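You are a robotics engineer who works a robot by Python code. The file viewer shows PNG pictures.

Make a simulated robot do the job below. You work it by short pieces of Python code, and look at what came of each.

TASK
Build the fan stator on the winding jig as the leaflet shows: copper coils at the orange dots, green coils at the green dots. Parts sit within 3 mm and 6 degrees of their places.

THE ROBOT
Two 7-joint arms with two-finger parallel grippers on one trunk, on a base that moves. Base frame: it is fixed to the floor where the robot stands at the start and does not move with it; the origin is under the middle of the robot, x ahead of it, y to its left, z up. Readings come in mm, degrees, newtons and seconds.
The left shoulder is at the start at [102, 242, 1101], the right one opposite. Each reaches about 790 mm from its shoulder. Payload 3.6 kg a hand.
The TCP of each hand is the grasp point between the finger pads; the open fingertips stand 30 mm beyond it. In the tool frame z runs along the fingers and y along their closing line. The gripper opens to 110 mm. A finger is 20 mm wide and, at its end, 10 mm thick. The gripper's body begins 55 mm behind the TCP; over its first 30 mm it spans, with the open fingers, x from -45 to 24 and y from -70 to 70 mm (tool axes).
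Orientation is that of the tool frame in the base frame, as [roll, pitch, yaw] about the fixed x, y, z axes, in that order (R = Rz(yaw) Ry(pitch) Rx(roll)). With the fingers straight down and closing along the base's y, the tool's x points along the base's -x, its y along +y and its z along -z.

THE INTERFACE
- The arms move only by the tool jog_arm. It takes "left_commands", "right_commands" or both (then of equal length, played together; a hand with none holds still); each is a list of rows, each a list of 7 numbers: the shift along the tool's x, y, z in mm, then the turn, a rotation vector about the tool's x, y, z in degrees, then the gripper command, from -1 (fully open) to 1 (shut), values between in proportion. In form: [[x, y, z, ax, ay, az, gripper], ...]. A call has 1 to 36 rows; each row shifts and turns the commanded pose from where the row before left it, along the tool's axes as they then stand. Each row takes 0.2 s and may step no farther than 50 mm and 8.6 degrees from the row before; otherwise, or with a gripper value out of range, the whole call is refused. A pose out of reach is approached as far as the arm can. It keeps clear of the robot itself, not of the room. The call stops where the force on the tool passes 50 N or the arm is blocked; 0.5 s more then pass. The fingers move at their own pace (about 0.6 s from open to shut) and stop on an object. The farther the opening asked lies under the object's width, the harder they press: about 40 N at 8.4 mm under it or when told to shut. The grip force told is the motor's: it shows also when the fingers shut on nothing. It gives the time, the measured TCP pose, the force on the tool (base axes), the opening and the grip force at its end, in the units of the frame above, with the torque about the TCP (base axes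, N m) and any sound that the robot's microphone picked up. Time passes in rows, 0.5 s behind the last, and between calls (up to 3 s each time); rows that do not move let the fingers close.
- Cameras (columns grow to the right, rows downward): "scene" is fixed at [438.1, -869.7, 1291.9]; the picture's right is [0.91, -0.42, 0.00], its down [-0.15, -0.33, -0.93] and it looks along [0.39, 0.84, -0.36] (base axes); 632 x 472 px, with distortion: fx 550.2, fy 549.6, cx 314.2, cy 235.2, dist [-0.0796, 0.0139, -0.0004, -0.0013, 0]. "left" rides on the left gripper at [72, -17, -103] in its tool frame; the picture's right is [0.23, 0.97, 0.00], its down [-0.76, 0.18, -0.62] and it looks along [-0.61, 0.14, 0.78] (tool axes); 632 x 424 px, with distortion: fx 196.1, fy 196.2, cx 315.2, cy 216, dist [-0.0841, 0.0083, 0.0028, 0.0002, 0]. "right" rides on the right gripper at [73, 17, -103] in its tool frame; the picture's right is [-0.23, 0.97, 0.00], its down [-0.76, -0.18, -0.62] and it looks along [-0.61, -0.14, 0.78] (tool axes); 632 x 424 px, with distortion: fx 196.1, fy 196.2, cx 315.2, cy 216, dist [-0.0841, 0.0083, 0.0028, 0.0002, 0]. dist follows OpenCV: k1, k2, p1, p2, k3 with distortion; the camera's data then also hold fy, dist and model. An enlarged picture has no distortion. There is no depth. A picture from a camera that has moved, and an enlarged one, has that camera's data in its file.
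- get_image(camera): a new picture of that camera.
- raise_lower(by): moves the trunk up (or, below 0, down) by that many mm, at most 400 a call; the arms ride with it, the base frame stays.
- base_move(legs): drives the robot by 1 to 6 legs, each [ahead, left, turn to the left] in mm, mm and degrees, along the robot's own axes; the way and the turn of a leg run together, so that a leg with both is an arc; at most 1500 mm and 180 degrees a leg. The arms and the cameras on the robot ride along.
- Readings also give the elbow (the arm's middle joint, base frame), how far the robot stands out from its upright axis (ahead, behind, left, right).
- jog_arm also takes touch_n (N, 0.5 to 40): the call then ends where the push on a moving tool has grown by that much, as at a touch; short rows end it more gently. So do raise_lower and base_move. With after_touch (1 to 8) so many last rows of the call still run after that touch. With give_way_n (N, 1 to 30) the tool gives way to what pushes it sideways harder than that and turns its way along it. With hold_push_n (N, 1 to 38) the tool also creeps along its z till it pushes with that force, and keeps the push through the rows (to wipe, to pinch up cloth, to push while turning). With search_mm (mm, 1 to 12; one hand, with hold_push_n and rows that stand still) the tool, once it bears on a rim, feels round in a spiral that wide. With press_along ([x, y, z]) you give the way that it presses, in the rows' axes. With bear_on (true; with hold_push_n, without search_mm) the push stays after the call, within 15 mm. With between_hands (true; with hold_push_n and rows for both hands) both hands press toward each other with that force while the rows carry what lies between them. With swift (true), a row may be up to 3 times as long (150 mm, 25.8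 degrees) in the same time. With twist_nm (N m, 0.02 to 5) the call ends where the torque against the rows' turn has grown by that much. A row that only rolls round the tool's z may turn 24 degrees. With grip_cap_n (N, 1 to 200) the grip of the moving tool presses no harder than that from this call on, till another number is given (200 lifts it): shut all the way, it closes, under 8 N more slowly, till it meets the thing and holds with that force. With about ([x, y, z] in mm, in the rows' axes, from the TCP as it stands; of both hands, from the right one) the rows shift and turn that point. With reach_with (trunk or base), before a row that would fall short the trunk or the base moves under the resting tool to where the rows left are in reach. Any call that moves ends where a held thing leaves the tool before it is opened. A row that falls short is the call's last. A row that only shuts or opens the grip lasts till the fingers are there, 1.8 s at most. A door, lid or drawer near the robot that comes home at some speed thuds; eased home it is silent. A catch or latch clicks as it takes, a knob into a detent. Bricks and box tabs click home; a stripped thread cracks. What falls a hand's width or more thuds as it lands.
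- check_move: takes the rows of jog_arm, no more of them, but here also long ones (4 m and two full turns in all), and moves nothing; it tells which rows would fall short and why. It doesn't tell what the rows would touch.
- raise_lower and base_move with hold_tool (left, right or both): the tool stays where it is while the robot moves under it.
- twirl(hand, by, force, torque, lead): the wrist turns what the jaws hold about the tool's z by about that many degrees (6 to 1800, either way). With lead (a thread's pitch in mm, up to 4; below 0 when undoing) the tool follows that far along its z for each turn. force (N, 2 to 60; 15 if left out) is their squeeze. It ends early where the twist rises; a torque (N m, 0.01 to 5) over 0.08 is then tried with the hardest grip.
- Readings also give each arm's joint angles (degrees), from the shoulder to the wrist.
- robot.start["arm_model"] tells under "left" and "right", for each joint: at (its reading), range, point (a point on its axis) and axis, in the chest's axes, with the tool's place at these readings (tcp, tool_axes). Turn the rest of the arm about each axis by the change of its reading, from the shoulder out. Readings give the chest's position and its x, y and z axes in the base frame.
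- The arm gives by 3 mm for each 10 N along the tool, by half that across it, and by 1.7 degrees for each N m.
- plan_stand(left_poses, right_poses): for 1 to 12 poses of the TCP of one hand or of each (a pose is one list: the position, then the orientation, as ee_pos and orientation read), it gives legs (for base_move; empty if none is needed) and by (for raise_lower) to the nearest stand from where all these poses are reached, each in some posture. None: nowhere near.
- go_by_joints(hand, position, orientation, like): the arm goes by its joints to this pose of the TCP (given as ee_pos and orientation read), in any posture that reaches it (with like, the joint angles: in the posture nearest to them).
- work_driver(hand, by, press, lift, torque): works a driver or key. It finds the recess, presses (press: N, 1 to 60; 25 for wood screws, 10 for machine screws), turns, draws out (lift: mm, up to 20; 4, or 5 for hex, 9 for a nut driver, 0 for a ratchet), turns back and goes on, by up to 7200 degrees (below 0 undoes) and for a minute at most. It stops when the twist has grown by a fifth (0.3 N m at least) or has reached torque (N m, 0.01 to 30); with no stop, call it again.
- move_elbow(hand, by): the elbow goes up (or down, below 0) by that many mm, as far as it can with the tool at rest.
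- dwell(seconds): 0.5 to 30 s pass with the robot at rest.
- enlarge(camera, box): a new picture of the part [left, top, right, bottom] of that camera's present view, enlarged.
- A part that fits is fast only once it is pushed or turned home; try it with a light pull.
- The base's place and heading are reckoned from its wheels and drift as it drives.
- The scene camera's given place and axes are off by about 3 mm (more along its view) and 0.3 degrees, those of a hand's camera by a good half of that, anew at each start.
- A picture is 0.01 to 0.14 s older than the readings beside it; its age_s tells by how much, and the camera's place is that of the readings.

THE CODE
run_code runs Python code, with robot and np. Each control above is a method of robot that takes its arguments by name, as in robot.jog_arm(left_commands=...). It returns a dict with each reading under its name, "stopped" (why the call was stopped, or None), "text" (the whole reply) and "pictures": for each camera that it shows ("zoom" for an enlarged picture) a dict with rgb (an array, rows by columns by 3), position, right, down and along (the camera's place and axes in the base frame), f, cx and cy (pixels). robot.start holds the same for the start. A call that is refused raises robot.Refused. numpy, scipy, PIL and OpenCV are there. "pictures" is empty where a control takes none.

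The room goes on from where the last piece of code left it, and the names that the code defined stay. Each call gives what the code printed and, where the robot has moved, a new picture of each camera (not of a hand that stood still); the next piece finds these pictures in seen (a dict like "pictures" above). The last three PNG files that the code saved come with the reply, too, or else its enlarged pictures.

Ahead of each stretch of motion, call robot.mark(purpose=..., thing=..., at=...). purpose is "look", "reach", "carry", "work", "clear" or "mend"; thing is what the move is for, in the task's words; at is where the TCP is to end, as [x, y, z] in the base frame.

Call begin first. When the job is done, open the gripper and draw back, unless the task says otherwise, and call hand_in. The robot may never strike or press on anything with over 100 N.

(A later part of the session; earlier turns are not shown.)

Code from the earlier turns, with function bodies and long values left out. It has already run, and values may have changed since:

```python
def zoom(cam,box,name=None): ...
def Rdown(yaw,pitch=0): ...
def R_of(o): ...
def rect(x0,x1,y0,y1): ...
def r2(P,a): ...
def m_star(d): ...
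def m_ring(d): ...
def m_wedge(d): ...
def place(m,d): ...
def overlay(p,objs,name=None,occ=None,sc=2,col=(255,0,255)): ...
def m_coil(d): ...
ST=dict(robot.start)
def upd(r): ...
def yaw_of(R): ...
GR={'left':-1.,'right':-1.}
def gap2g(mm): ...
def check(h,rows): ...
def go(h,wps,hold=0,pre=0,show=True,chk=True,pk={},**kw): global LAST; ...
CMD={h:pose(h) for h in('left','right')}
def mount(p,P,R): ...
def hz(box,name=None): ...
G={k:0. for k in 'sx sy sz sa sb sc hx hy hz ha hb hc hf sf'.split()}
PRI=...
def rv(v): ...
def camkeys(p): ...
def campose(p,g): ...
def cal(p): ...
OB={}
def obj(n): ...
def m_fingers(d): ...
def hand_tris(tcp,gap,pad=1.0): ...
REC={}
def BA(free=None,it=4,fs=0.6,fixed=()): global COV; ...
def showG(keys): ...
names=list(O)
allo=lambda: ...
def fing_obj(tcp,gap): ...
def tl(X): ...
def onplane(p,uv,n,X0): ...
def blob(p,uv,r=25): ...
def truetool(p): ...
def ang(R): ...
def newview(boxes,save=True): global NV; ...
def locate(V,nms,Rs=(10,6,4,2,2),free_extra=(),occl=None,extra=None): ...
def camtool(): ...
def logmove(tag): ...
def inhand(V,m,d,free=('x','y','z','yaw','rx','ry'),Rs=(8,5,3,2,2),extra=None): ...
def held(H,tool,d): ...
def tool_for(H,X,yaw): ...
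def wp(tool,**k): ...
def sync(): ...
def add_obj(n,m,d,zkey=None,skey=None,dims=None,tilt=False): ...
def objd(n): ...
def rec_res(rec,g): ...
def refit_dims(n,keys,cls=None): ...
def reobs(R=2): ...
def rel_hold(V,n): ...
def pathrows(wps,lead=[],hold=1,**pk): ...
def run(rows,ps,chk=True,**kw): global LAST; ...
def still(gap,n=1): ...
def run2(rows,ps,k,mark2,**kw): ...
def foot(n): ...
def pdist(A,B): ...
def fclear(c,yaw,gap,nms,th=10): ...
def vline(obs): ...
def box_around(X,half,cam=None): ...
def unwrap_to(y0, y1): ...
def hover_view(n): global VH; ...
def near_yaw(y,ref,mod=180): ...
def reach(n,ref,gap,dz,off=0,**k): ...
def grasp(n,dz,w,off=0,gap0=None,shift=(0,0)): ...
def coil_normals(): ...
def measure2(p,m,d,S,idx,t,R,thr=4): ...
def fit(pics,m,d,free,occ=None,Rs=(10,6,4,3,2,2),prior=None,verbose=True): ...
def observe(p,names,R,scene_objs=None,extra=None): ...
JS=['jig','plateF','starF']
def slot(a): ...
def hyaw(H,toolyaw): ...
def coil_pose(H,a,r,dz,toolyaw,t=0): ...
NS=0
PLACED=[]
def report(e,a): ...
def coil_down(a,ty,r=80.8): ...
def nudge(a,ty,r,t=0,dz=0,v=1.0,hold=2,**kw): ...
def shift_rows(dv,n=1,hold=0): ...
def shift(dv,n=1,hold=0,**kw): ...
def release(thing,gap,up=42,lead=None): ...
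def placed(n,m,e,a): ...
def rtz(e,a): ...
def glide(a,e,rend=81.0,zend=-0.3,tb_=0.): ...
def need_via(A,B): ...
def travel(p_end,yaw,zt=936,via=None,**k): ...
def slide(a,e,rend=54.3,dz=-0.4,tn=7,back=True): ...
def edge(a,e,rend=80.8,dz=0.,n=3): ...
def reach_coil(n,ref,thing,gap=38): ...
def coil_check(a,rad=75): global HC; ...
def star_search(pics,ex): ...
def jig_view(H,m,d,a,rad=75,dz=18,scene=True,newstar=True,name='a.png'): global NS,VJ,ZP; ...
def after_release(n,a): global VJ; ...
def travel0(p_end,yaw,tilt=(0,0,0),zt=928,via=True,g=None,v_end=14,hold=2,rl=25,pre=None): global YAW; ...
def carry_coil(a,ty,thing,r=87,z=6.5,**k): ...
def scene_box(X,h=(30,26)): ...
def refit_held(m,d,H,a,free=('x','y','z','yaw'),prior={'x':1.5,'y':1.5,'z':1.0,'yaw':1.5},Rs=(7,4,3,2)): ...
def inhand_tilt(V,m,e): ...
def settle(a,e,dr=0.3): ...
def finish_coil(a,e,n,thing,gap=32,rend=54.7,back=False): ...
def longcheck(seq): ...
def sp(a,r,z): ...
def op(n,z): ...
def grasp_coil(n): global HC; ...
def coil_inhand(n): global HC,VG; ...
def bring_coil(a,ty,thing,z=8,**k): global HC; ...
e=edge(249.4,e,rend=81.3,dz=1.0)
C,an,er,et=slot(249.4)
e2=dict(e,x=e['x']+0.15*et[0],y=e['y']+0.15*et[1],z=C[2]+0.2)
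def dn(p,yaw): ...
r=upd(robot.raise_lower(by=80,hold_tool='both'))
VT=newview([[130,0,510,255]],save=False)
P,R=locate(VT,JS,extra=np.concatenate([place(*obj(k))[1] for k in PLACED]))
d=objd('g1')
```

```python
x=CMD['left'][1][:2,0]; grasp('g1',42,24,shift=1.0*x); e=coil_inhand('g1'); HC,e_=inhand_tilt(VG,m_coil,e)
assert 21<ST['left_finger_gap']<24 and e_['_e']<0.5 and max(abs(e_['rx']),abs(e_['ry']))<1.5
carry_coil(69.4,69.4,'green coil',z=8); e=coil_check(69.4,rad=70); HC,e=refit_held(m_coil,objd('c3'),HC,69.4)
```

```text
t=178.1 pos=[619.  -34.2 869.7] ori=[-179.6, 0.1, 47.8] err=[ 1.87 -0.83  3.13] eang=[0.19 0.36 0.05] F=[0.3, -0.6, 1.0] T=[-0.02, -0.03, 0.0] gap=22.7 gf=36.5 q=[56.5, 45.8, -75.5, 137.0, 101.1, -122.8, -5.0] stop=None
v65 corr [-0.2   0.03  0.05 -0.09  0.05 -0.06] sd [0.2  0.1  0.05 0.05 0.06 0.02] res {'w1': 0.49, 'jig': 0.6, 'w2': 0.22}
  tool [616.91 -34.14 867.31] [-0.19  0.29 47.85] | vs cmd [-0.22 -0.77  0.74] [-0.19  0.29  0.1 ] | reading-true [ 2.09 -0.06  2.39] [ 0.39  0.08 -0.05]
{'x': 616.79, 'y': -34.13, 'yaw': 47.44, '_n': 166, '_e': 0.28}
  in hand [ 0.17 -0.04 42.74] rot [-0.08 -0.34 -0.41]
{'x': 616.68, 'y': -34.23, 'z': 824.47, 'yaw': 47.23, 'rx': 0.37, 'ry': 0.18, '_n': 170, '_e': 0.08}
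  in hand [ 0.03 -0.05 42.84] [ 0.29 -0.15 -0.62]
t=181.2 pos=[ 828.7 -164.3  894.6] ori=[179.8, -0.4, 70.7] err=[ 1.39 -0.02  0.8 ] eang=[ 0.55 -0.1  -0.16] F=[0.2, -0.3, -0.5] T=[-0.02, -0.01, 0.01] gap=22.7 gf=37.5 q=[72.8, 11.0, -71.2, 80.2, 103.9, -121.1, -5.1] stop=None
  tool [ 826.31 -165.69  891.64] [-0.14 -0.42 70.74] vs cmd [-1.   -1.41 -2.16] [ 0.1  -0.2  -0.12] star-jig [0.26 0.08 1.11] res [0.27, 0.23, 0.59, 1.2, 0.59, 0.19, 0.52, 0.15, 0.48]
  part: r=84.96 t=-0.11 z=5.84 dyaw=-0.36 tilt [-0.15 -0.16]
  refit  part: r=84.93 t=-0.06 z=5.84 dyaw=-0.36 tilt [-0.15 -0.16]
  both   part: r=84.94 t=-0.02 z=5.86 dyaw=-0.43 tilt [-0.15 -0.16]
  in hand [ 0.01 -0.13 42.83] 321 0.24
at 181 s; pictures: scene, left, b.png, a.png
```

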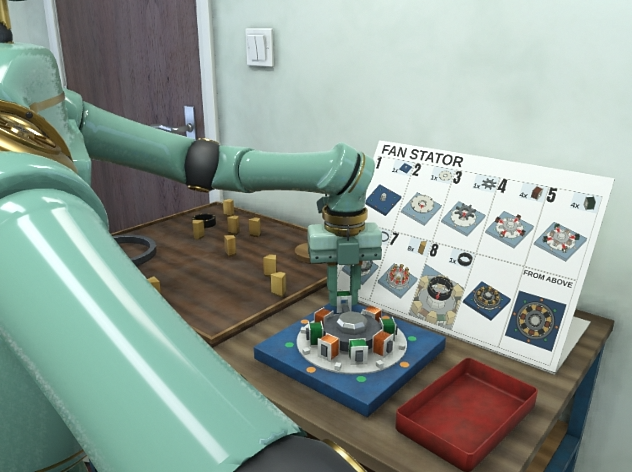

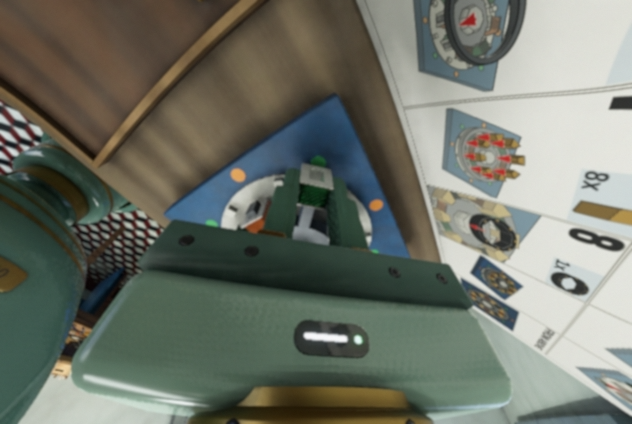

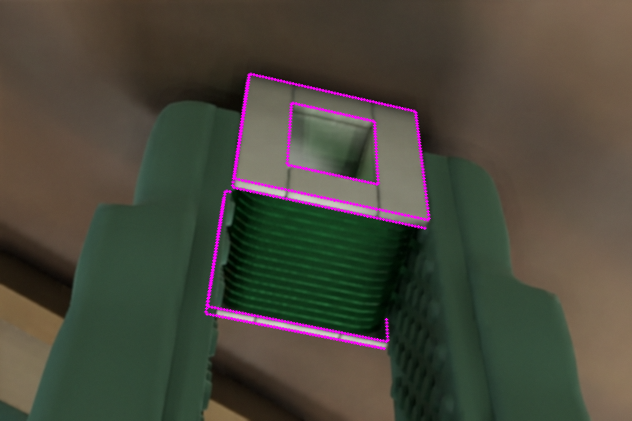

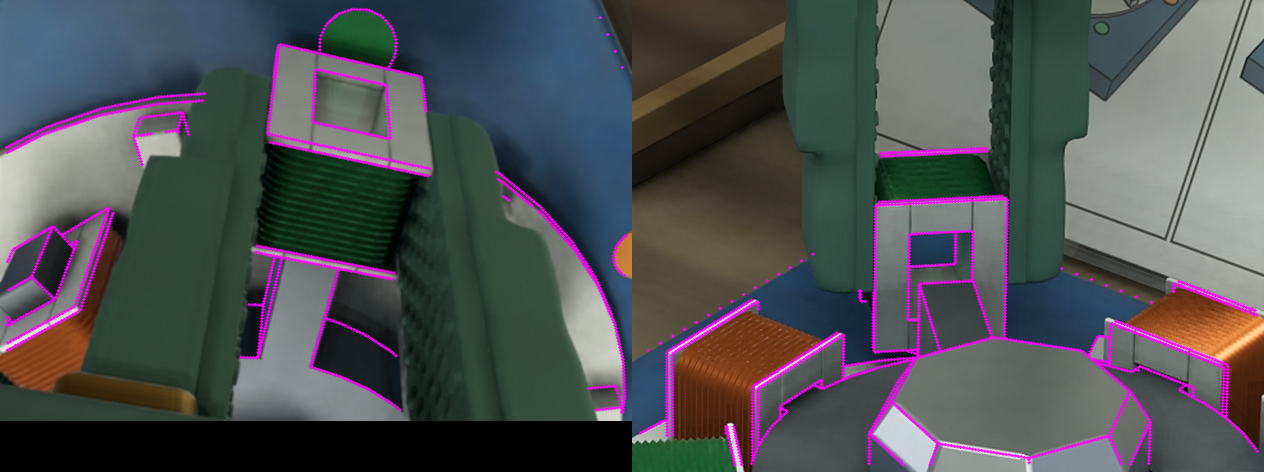

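```python
glide(69.4,e,rend=81.3,zend=-0.4); e=coil_check(69.4,rad=70); H_,e=refit_held(m_coil,objd('c3'),HC,69.4)
zc=zoom('scene',scene_box([e['x'],e['y'],e['z']+18],(20,16)),'c.png')
```

```text
t=182.9 pos=[ 827.3 -168.9  889. ] ori=[179.8, -0.4, 70.7] err=[2.23 0.21 3.61] eang=[ 0.45  0.1  -0.04] F=[0.6, 0.7, 1.6] T=[-0.05, 0.0, 0.02] gap=22.7 gf=37.7 q=[72.2, 10.2, -71.4, 79.4, 102.8, -120.4, -5.5] stop=None
  tool [ 825.18 -170.44  885.53] [-0.06 -0.65 70.81] vs cmd [ 0.11 -1.32  0.14] [ 0.08 -0.23  0.07] star-jig [0.36 0.12 0.93] res [0.43, 0.25, 0.65, 0.94, 0.44, 0.47, 0.54, 0.14, 0.45]
  part: r=80.13 t=-0.34 z=-0.25 dyaw=-0.18 tilt [-0.34 -0.32]
  refit  part: r=80.11 t=-0.40 z=-0.25 dyaw=-0.11 tilt [-0.34 -0.32]
  both   part: r=80.33 t=-0.38 z=0.13 dyaw=-0.01 tilt [-0.34 -0.32]
  in hand [ 0.22 -0.09 42.44] 263 0.23
at 183 s; pictures: scene, left, a.png, c.png
```

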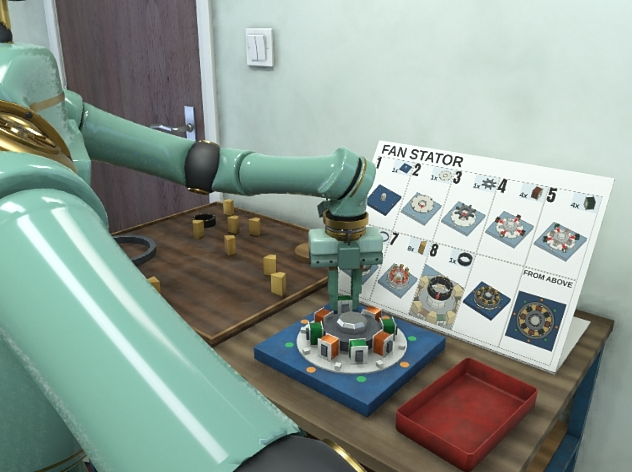

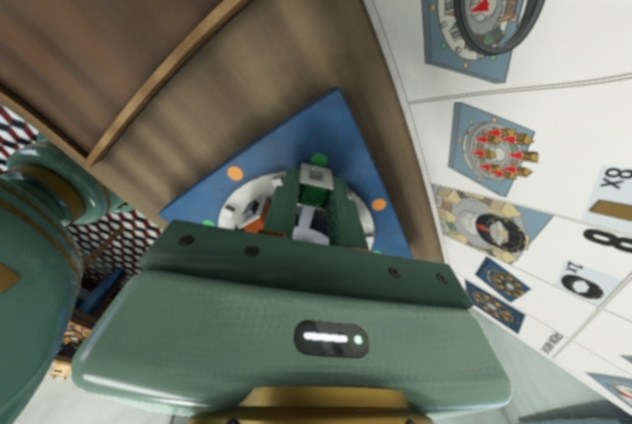

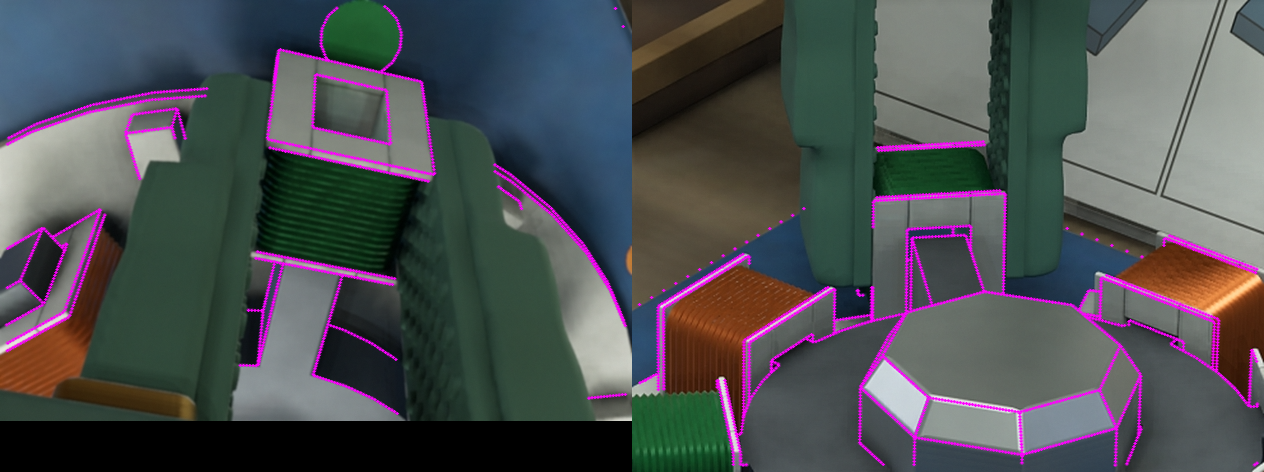

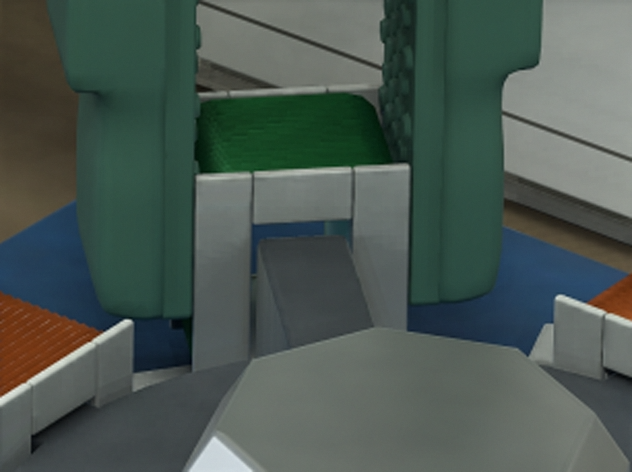

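```python
HC=H_
finish_coil(69.4,e,'k69','green coil',gap=29.5)
```

```text
aim t at end 0
t=185.4 pos=[ 817.2 -191.5  889.4] ori=[179.9, -0.4, 70.7] err=[1.02 2.94 3.87] eang=[ 0.41  0.42 -0.11] F=[-0.4, -0.5, -0.4] T=[0.0, 0.01, 0.01] gap=22.7 gf=37.8 q=[72.0, 7.0, -71.6, 78.5, 102.4, -121.4, -2.8] stop=None
  tool [ 816.17 -193.68  886.08] [-0.1  -0.53 70.77] vs cmd [-0.01  0.76  0.55] [-0.04  0.12 -0.04] star-jig [0.35 0.25 1.07] res [0.22, 0.51, 0.56, 0.52, 0.51, 0.54, 0.14, 0.45]
  part: r=55.24 t=0.14 z=0.69 dyaw=-0.20 tilt [-0.24 -0.24]
  refit  part: r=55.19 t=0.31 z=0.69 dyaw=-0.23 tilt [-0.24 -0.24]
t=187.5 pos=[ 819.9 -193.9  932.2] ori=[179.8, -0.4, 70.7] err=[ 3.73 -0.22  4.12] eang=[ 0.41  0.21 -0.07] F=[-0.3, 0.4, 1.1] T=[0.0, -0.01, 0.05] gap=30.0 gf=0.1 q=[77.4, 7.4, -72.0, 80.4, 110.2, -125.3, 1.9] stop=None
  left at:  part: r=55.03 t=-0.26 z=0.00 dyaw=-0.31 tilt [0 0]
at 188 s; pictures: scene, left, a.png, b.png
```

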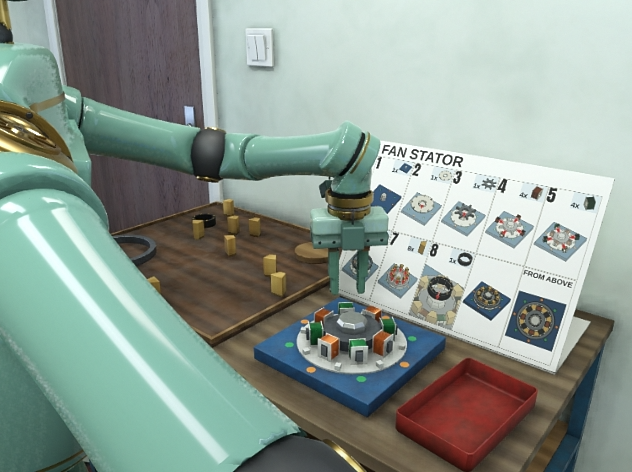

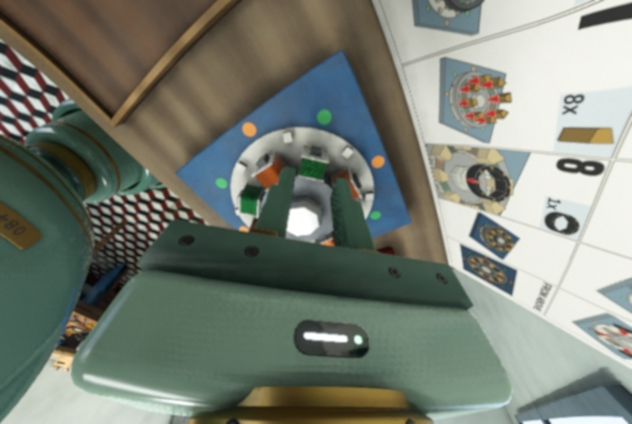

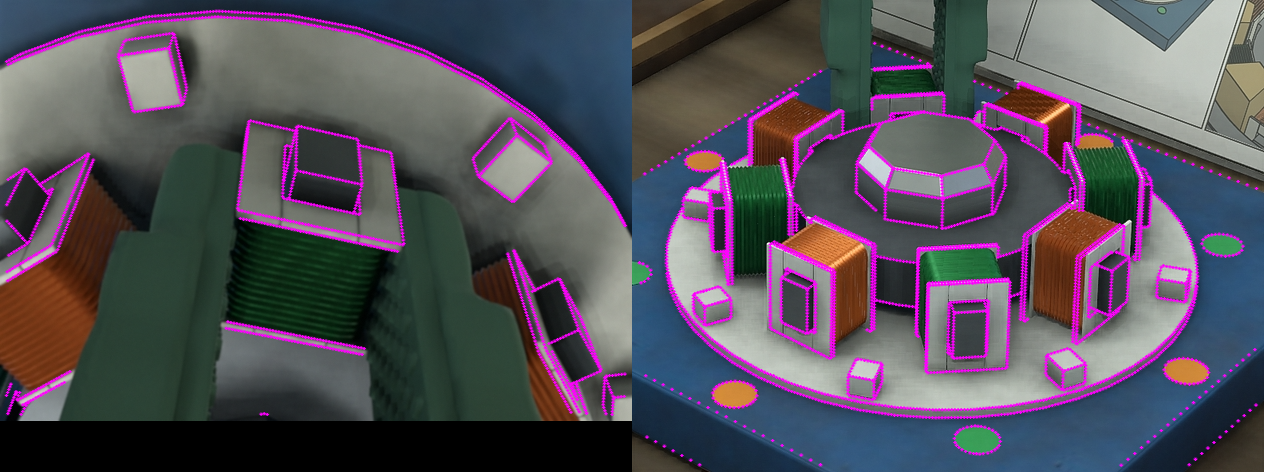

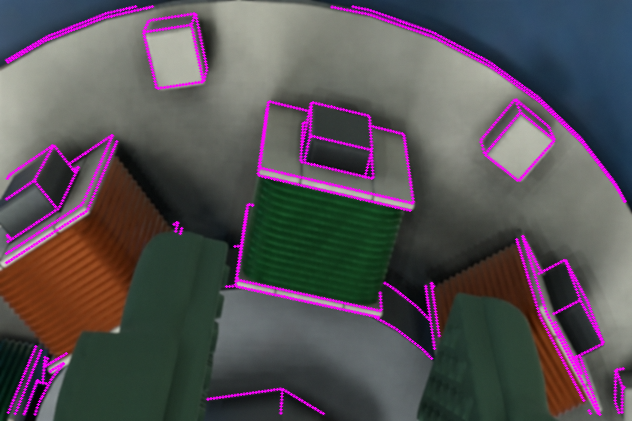

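```python
def survey(extra_objs=[],hand=True,R0=(8,5,3,2)):
    """refit the placed parts and the core from fresh scene enlargements (and the present hand view)"""
    global NS
    T=CMD['left']; pics=[zoom('scene',b) for b in ([292,292,362,352],[342,292,412,352],[300,315,400,380])]
    for p in pics: p['tcp']=T; p['gap']=ST['left_finger_gap']
    if hand: pics+=VJ[:]
    NS+=1; n='star%d'%NS; add_obj(n,m_star,objd(JS[2]),skey='star.s',dims=OB['star'][1],zkey='starF.z'); JS[2]=n
    for k in list(REC):
        if k[1] in PLACED: REC.pop(k)
    fr={k+s for k in PLACED+[n] for s in('.x','.y','.yaw')}
    if hand: fr|={VJ[0]['view']+'.'+k for k in 'xyzabc'}
    for k in PLACED:
        PRI[k+'.x']=(G[k+'.x'],2); PRI[k+'.y']=(G[k+'.y'],2); PRI[k+'.yaw']=(G[k+'.yaw'],2)
    for R_ in R0:
        for p in pics: observe(p,JS+PLACED+extra_objs,R_)
        BA(free=fr,fs=max(.6,R_/4),it=2)
    j=objd('jig'); s=objd(n); print('star',np.round([s['x']-j['x'],s['y']-j['y'],near_yaw(s['yaw']-j['yaw'],0,45)],2))
    for k in PLACED:
        d=objd(k); X=np.array([d['x']-j['x'],d['y']-j['y']]); a=np.degrees(np.arctan2(X[1],X[0])); a0=near_yaw(j['yaw']+(22.5 if OB[k][0] is m_wedge else 0),a,45); l=r2(X[None],-a0)[0]
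        print(k,'r=%.2f t=%.2f dyaw=%.2f z=%.2f'%(l[0],l[1],near_yaw(d['yaw']-a0,0,180),d['z']-j['z']),'sd',round(COV.get(k+'.x',9),2),round(COV.get(k+'.y',9),2))
    ob=[obj(k) for k in JS+PLACED+extra_objs]; overlay(cal(pics[2]),ob,'a.png',occ=hand_tris(T,ST['left_finger_gap'],0)); return pics
pics=survey()
CMD['left']=truetool(VJ[0])
KS=[k for k in PLACED if k[0]=='k']
def slot_room(s,rc=None):
    C,an,er,et=slot(s-22.5); an+=22.5; out=[]
    for k in KS:
        F=r2(foot(k)-C[:2],-an); c=F.mean(0)
        if c[0]>40 and abs(c[1])<30: out.append((k,F))
    return an,out
for s in np.arange(8)*45+2:
    an,out=slot_room(s); W=np.array([[48.6,-6.42],[67.6,-13.2],[67.6,13.2],[48.6,6.42]])
    print(round(an,1),[(k,'finger',round(pdist(rect(59,69,-10,10),F),1),'wedge',round(pdist(W,F),2)) for k,F in out])
dr=objd('ring'); print(dr)
def ringtcp(c,yaw,z): return np.array([c[0],c[1],z])-75.6*Rdown(yaw)[:,1]
J2=slot(24)[0]
print(longcheck([(ringtcp([dr['x'],dr['y']],47.7,936),47.7),(ringtcp([dr['x'],dr['y']],47.7,855),47.7),(ringtcp([dr['x'],dr['y']],47.7,940),47.7),(ringtcp(J2,47.7,940),47.7),(ringtcp(J2,47.7,878),47.7)]))
```

```text
star [0.41 0.4  1.1 ]
k24 r=54.35 t=0.92 dyaw=0.48 z=2.72 sd 0.02 0.04
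k294 r=54.86 t=-4.06 dyaw=1.11 z=2.72 sd 0.11 0.06
k204 r=55.96 t=0.40 dyaw=0.81 z=2.72 sd 0.02 0.04
k114 r=53.60 t=0.68 dyaw=1.33 z=2.72 sd 0.04 0.04
k159 r=54.66 t=1.44 dyaw=0.58 z=2.72 sd 0.14 0.34
k339 r=54.41 t=0.39 dyaw=0.57 z=2.72 sd 0.06 0.11
k249 r=54.52 t=1.22 dyaw=0.65 z=2.72 sd 0.02 0.02
k69 r=55.60 t=0.87 dyaw=1.07 z=2.72 sd 0.02 0.03
3.0 [('k24', 'finger', 1.1, 'wedge', 0.52), ('k339', 'finger', 2.6, 'wedge', 1.87)]
48.0 [('k24', 'finger', 1.8, 'wedge', 1.01), ('k69', 'finger', 1.5, 'wedge', 0.82)]
93.0 [('k114', 'finger', 1.7, 'wedge', 0.94), ('k69', 'finger', 1.4, 'wedge', 0.71)]
138.0 [('k114', 'finger', 1.2, 'wedge', 0.6), ('k159', 'finger', 2.3, 'wedge', 1.74)]
183.0 [('k204', 'finger', 0.9, 'wedge', 0.32), ('k159', 'finger', 0.6, 'wedge', -0.21)]
228.0 [('k204', 'finger', 1.9, 'wedge', 1.21), ('k249', 'finger', 1.3, 'wedge', 0.74)]
273.0 [('k294', 'finger', -4.2, 'wedge', -4.71), ('k249', 'finger', 1.5, 'wedge', 0.79)]
318.0 [('k294', 'finger', 7.1, 'wedge', 6.43), ('k339', 'finger', 0.2, 'wedge', -0.34)]
{'Ro': 82.09464776893353, 'Ri': 69.72716871731413, 'H': 15.45894559575862, 'x': 520.2976121488285, 'y': 295.13691125941284, 'z': 824.5737360943875, 'yaw': -3.1152002794442017}
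left hand would fall short: row 1, 4, 5 (row 1: joint 4 at its end (1 is at the shoulder); short by 224.0 mm and 8.0 degrees; another posture of the arm reaches the last pose; with reach_with the robot looks for a place from which the rows are in reach)
at 188 s; pictures: scene, a.png
```

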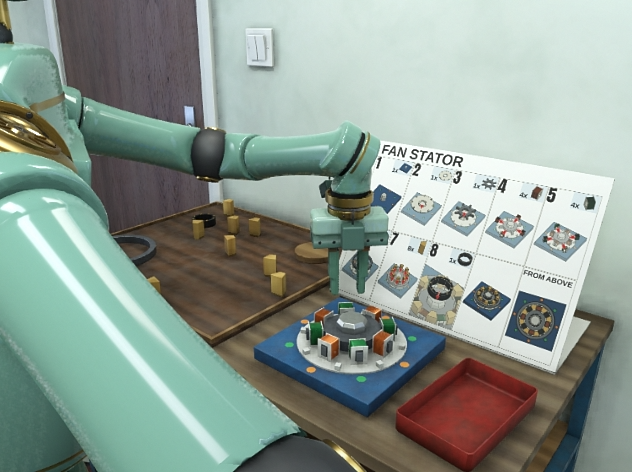

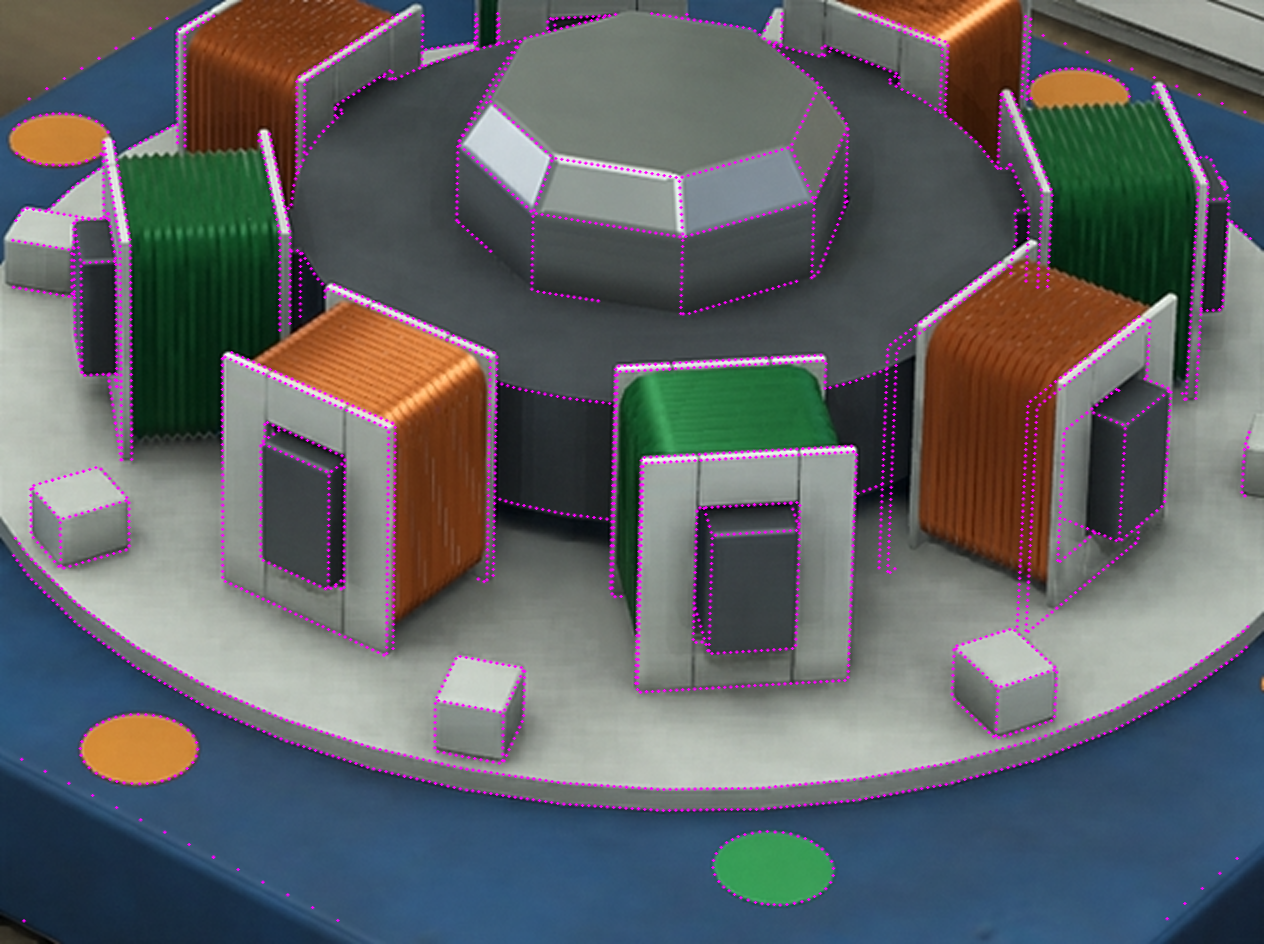

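```python
def reseat(k,r):
    C,an,er,et=slot(float(k[1:])+.4); X=C+er*r; G[k+'.x'],G[k+'.y'],G[k+'.yaw']=float(X[0]),float(X[1]),float(an)
reseat('k294',54.0); pics=survey(R0=(5,3,2))
for s in np.arange(8)*45+2:
    an,out=slot_room(s); W=np.array([[48.6,-6.42],[67.6,-13.2],[67.6,13.2],[48.6,6.42]])
    print(round(an,1),[(k,'finger',round(pdist(rect(59,69,-10,10),F),1),'wedge',round(pdist(W,F),2)) for k,F in out])
CMD['left']=truetool(VJ[0]); J2=slot(24)[0]; c=[dr['x'],dr['y']]
for y1 in (48,70,93):
    print(y1,longcheck([([680,130,940],60),(ringtcp(c,y1,936),y1),(ringtcp(c,y1,855),y1),(ringtcp(c,y1,940),y1),([640,150,940],48),(ringtcp(J2,48,940),48),(ringtcp(J2,48,878),48)]))
for y1 in (3,25):
    print(y1,longcheck([([680,130,940],40),(ringtcp(c,y1,936),y1),(ringtcp(c,y1,855),y1),(ringtcp(c,y1,940),y1),([660,150,940],20),(ringtcp(J2,48,940),48),(ringtcp(J2,48,878),48)]))
```

```text
star [0.41 0.42 1.11]
k24 r=54.35 t=0.92 dyaw=0.48 z=2.72 sd 0.02 0.04
k294 r=54.73 t=1.88 dyaw=1.36 z=2.72 sd 0.05 0.05
k204 r=55.96 t=0.40 dyaw=0.81 z=2.72 sd 0.02 0.04
k114 r=53.60 t=0.68 dyaw=1.32 z=2.72 sd 0.04 0.04
k159 r=54.66 t=1.46 dyaw=0.58 z=2.72 sd 0.14 0.34
k339 r=54.41 t=0.39 dyaw=0.57 z=2.72 sd 0.06 0.11
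k249 r=54.52 t=1.22 dyaw=0.65 z=2.72 sd 0.02 0.02
k69 r=55.60 t=0.87 dyaw=1.07 z=2.72 sd 0.02 0.03
3.0 [('k24', 'finger', 1.1, 'wedge', 0.51), ('k339', 'finger', 2.7, 'wedge', 1.89)]
48.0 [('k24', 'finger', 1.8, 'wedge', 1.02), ('k69', 'finger', 1.5, 'wedge', 0.82)]
93.0 [('k114', 'finger', 1.7, 'wedge', 0.95), ('k69', 'finger', 1.4, 'wedge', 0.72)]
138.0 [('k114', 'finger', 1.2, 'wedge', 0.59), ('k159', 'finger', 2.3, 'wedge', 1.77)]
183.0 [('k204', 'finger', 0.9, 'wedge', 0.33), ('k159', 'finger', 0.5, 'wedge', -0.24)]
228.0 [('k204', 'finger', 1.9, 'wedge', 1.2), ('k249', 'finger', 1.3, 'wedge', 0.74)]
273.0 [('k294', 'finger', 1.7, 'wedge', 1.0), ('k249', 'finger', 1.6, 'wedge', 0.79)]
318.0 [('k294', 'finger', 1.2, 'wedge', 0.53), ('k339', 'finger', 0.2, 'wedge', -0.36)]
48 every row is in reach
70 every row is in reach
93 every row is in reach
3 every row is in reach
25 every row is in reach
at 188 s; pictures: scene, a.png
```

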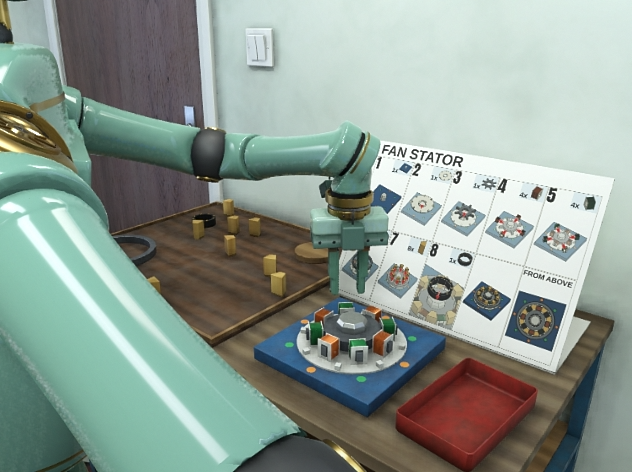

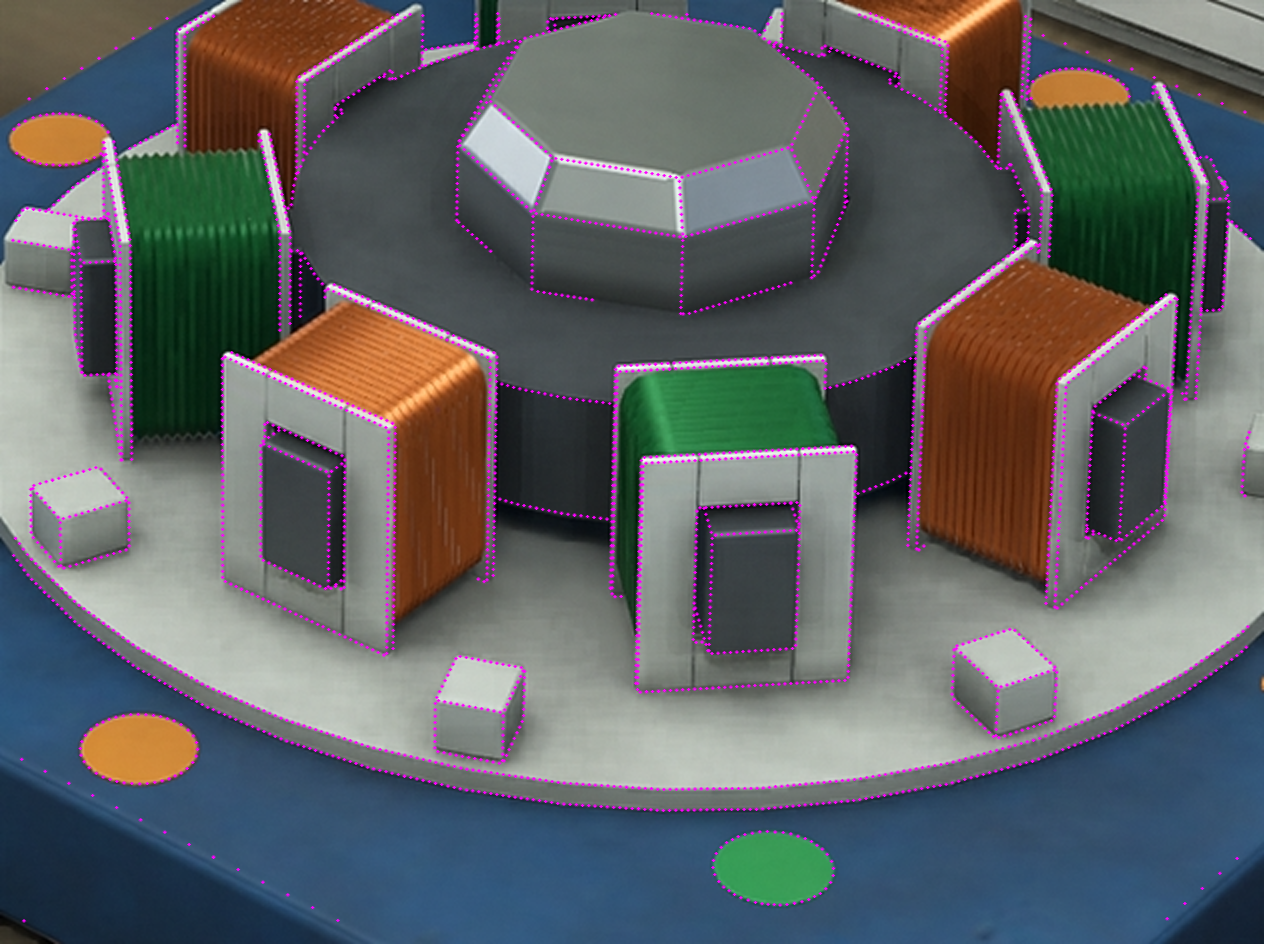

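```python
dr=objd('ring'); c=[dr['x'],dr['y']]; RY=48.4
robot.mark(purpose='reach',thing='outer ring',at=list(ringtcp(c,RY,dr['z']+30.3)))
h=ringtcp(c,RY,dr['z']+58)
rows,ps=pathrows([dict(p=[700,150,936],yaw=60,r=220),dict(p=[h[0],h[1],930],yaw=RY,g=gap2g(27),r=30),dict(p=h,v=14)],hold=2); run(rows,ps); YAW=RY
VH=newview([[215,0,632,300],[255,110,395,230]],save=False)
near=['ring','w4','w5','collar','w6','w1']
P,R=locate(VH,near,Rs=(16,10,6,3,2),free_extra=()); print(ST['left_elbow'])
for R_ in (3,2):
    for p in VH: observe(p,near,R_)
    BA(free={VH[0]['view']+'.'+k for k in 'xyzabc'}|{'ring.x','ring.y'},it=2)
CMD['left']=truetool(VH[0]); P,R=CMD['left']; dr=objd('ring'); print(P,ang(R),R.T@(np.array([dr['x'],dr['y'],dr['z']])-P))
overlay(cal(VH[0]),[obj(k) for k in near],'a.png',occ=hand_tris((P,R),27,0));
```

```text
t=192.0 pos=[465.7 349.1 890.3] ori=[-179.6, 0.0, 48.5] err=[1.94 3.77 7.73] eang=[0.27 0.3  0.1 ] F=[0.4, 0.4, -0.1] T=[0.02, 0.03, 0.0] gap=27.2 gf=0.0 q=[57.3, 125.5, -95.2, 124.7, 101.1, -52.1, -118.8] stop=None
v70 corr [-1.17 -1.63  0.62  0.03  0.18  0.16] sd [0.19 0.16 0.19 0.06 0.05 0.03] res {'ring': 0.89, 'w4': 0.4, 'w5': 0.4}
  tool [464.51 347.49 887.67] [-0.02  0.1  48.82] | vs cmd [0.74 2.16 5.09] [-0.02  0.1   0.42] | reading-true [1.19 1.61 2.63] [ 0.29  0.2  -0.32]
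[266.6, 316.1, 1284.6]
[464.48 347.46 887.63] [-0.03  0.09 48.83] [-2.55 76.51 62.99]
at 192 s; pictures: scene, left, a.png
```

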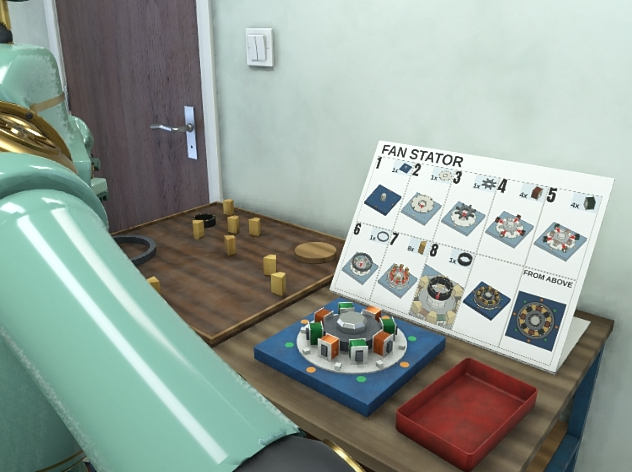

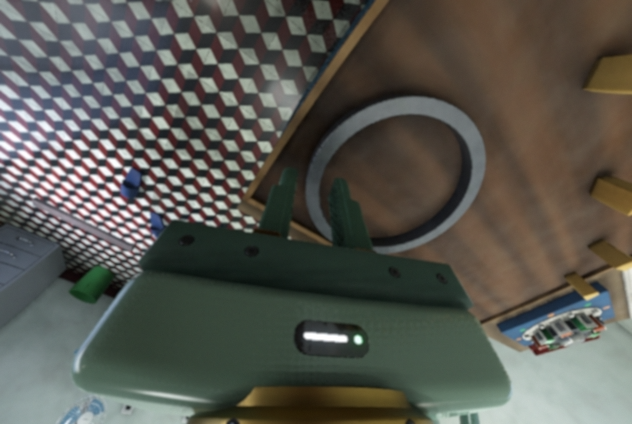

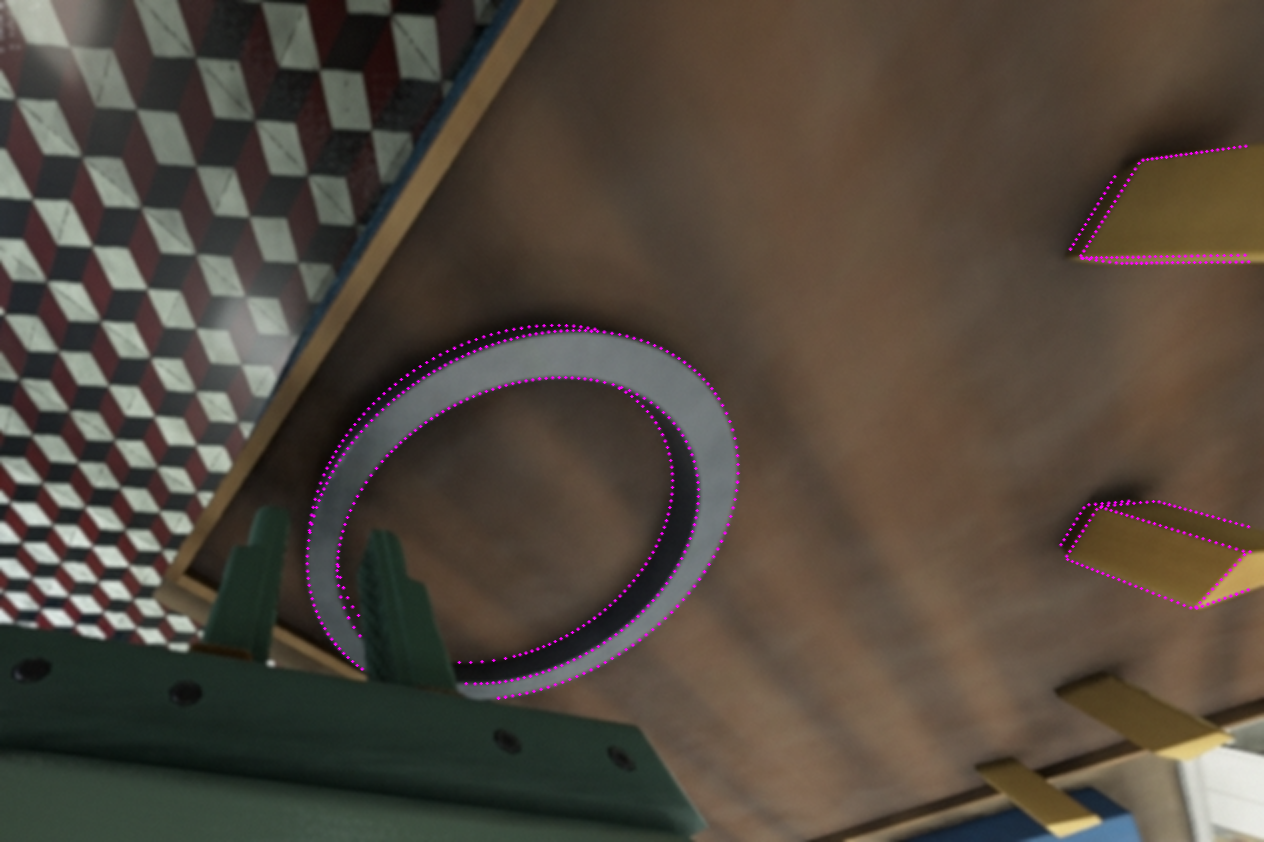

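```python
zr=hz([290,80,500,265]); zr['view']=VH[0]['view']; VH.append(zr)
for it in range(3):
    observe(zr,['ring'],3); observe(VH[0],near,3); observe(VH[1],near,3); refit_dims('ring',['Ri','Ro','H']); BA(free={VH[0]['view']+'.'+k for k in 'xyzabc'}|{'ring.x','ring.y'},it=2)
print([(r[0].get('view','s'),round(float(np.median(np.abs(rec_res(r,G)))),2)) for r in REC.values() if r[1]=='ring'])
overlay(cal(zr),[obj('ring')],'a.png')
CMD['left']=truetool(VH[0]); P,R=CMD['left']; dr=objd('ring'); c=[dr['x'],dr['y']]; RY=yaw_of(R)
tgt=ringtcp(c,RY,dr['z']+28.6); D=tgt-P; print(D)
rows=[]
for fxy,dz in [(0.4,4),(0.4,5),(0.2,5),(0,5),(0,4.5),(0,4),(0,2.5),(0,1.6)]: rows+=shift_rows([D[0]*fxy,D[1]*fxy,-dz])
rest=-D[2]-31.6; n=int(np.ceil(rest/1.0)); rows+=shift_rows([0,0,-rest],n)
run(rows,[(tgt,R)],touch_n=3)
```

```text
ring {'Ro': 81.94, 'Ri': 69.81, 'H': 15.46}
ring {'Ro': 81.88, 'Ri': 69.83, 'H': 15.45}
ring {'Ro': 81.86, 'Ri': 69.83, 'H': 15.44}
[('s', 0.33), ('s', 0.42), ('s', 0.37), ('v7', 0.36), ('v8', 0.35), ('v44', 0.23), ('v51', 0.38), ('v70', 0.28), ('v70', 0.29), ('v70', 0.36)]
[ -1.17  -2.59 -34.13]
t=194.6 pos=[465.5 345.4 857.6] ori=[-179.7, 0.0, 48.5] err=[1.93 0.49 4.43] eang=[ 0.25  0.17 -0.29] F=[-0.2, -0.4, 0.9] T=[0.0, 0.01, 0.03] gap=27.2 gf=0.0 q=[57.1, 121.1, -100.1, 122.8, 94.3, -46.9, -116.0] stop=stopped in row 10 (left hand): the force on the tool changed by as much as was asked; the commanded pose now lies on the row's line, as far along as the tool got
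["left joints allow a turn about the tool's z of: [50.0, -290.0]", "stopped in row 10 (left hand): the force on the tool changed by as much as was asked; the commanded pose now lies on the row's line, as far along as the tool got"]
at 195 s; pictures: scene, left, a.png
```

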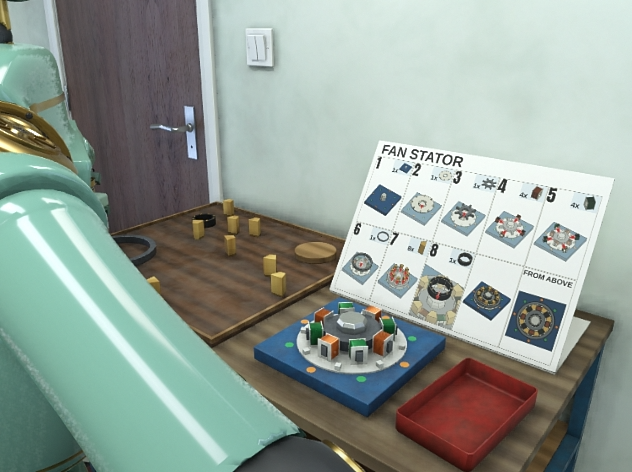

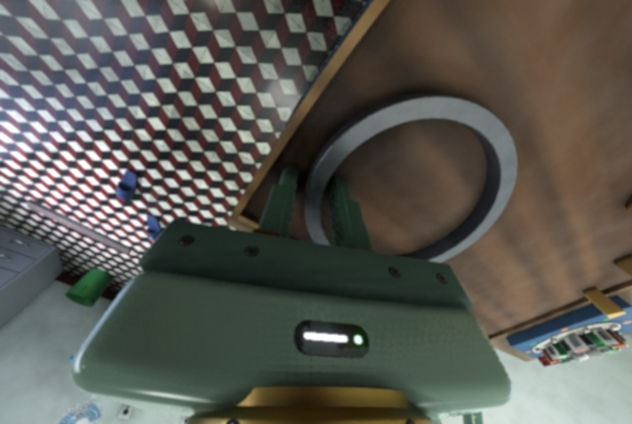

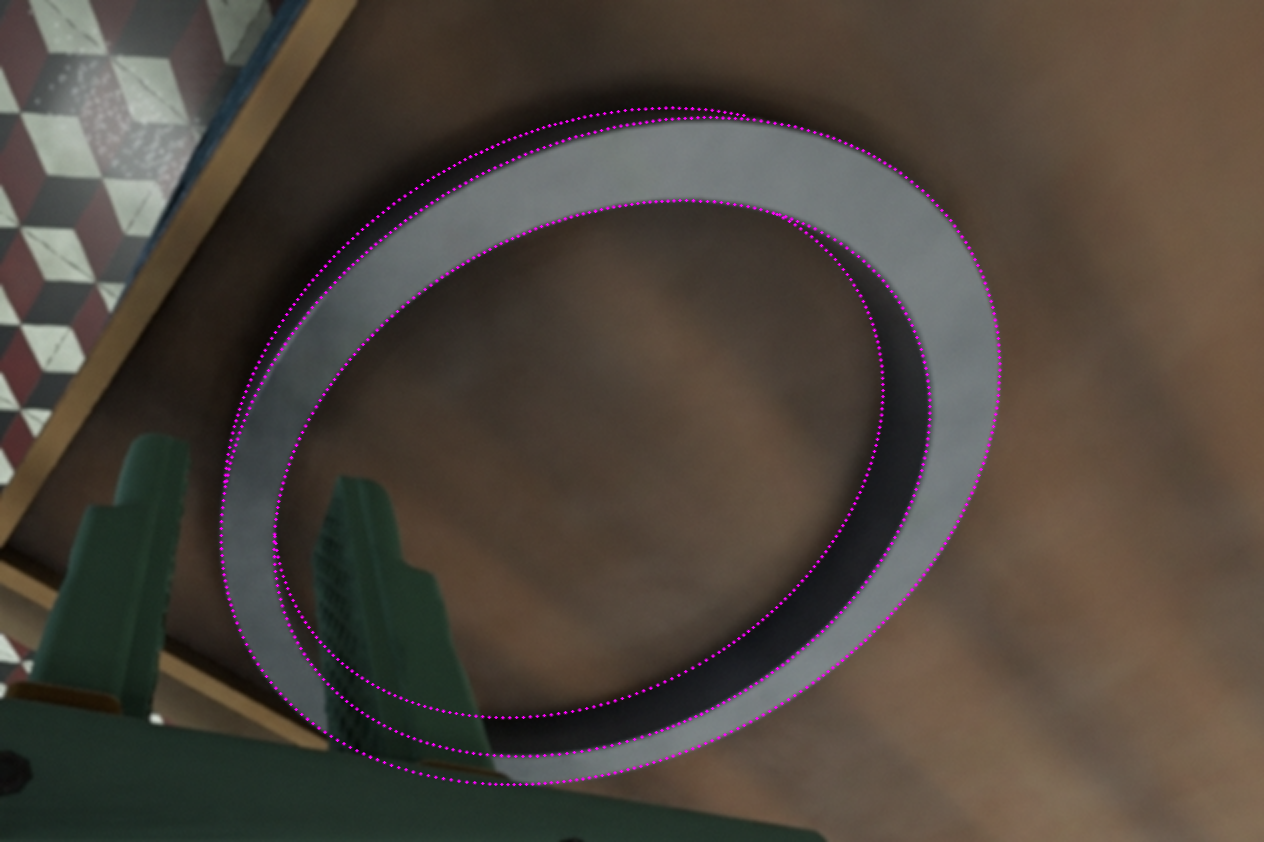

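```python
def ring_view():
    V=newview([[285,75,535,275]],save=False); return V
def ring_in_hand(V,e0,Rs=(12,8,5,3,2),extra=None,free=('x','y','z','rx','ry')):
    P,R=truetool(V[0]); occ=hand_tris((P,R),V[0]['gap'])
    if extra is not None: occ=np.r_[occ,extra]
    e=fit([cal(v) for v in V],m_ring,dict({'rx':0,'ry':0},**e0),list(free),occ=occ,Rs=Rs)
    Ro=R_of([e['rx'],e['ry'],e['yaw']]); H=(R.T@(np.array([e['x'],e['y'],e['z']])-P),R.T@Ro); n=H[1][:,2]
    print('  ring in hand',H[0],'droop(deg) %.2f side %.2f'%(np.degrees(np.arcsin(n[1])),np.degrees(np.arcsin(n[0])))); return H,e
VR=ring_view(); P,R=locate(VR,['ring']); CMD['left']=(P,R); HR0,e=ring_in_hand(VR,dict(dr,yaw=0),Rs=(3,2))
robot.mark(purpose='carry',thing='outer ring',at=list(ringtcp(J2,48.4,J2[2]+6.64+30)))
rows=still(18)+still(6)+[[0,0,0,0,0,0,1.0]]*3; GR['left']=1.0
for s in (1,2,3,4,5,5,4,2): rows+=shift_rows([0,0,s])
rows+=[[0,0,0,0,0,0,1.0]]*2
run(rows,[(P+[0,0,26],R)]); names.remove('ring')
VR=ring_view(); overlay(cal(VR[0]),[(m_ring,held(HR0,truetool(VR[0]),dr))],'a.png');
```

```text
v71 corr [-0.08 -0.13 -0.08  0.02  0.1  -0.  ] sd [0.33 0.18 0.29 0.08 0.1  0.12] res {'ring': 0.43}
  tool [462.8  344.7  855.58] [-0.12  0.12 48.69] | vs cmd [-0.77 -0.22  2.41] [-0.07  0.06 -0.11] | reading-true [2.7  0.7  2.02] [ 0.32  0.11 -0.19]
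{'x': 520.42, 'y': 295.06, 'z': 824.29, 'rx': 0.09, 'ry': -0.38, '_n': 516, '_e': 0.23}
  ring in hand [ 0.85 76.05 31.28] droop(deg) -0.23 side -0.49
t=199.1 pos=[463.  345.8 883.3] ori=[-179.5, 0.0, 48.2] err=[0.2  1.1  1.72] eang=[ 0.45  0.26 -0.49] F=[-0.8, -1.1, -7.1] T=[0.36, 0.43, -0.02] gap=12.4 gf=38.0 q=[55.7, 125.1, -95.7, 125.3, 98.9, -49.9, -118.1] stop=None
at 199 s; pictures: scene, left, a.png
```

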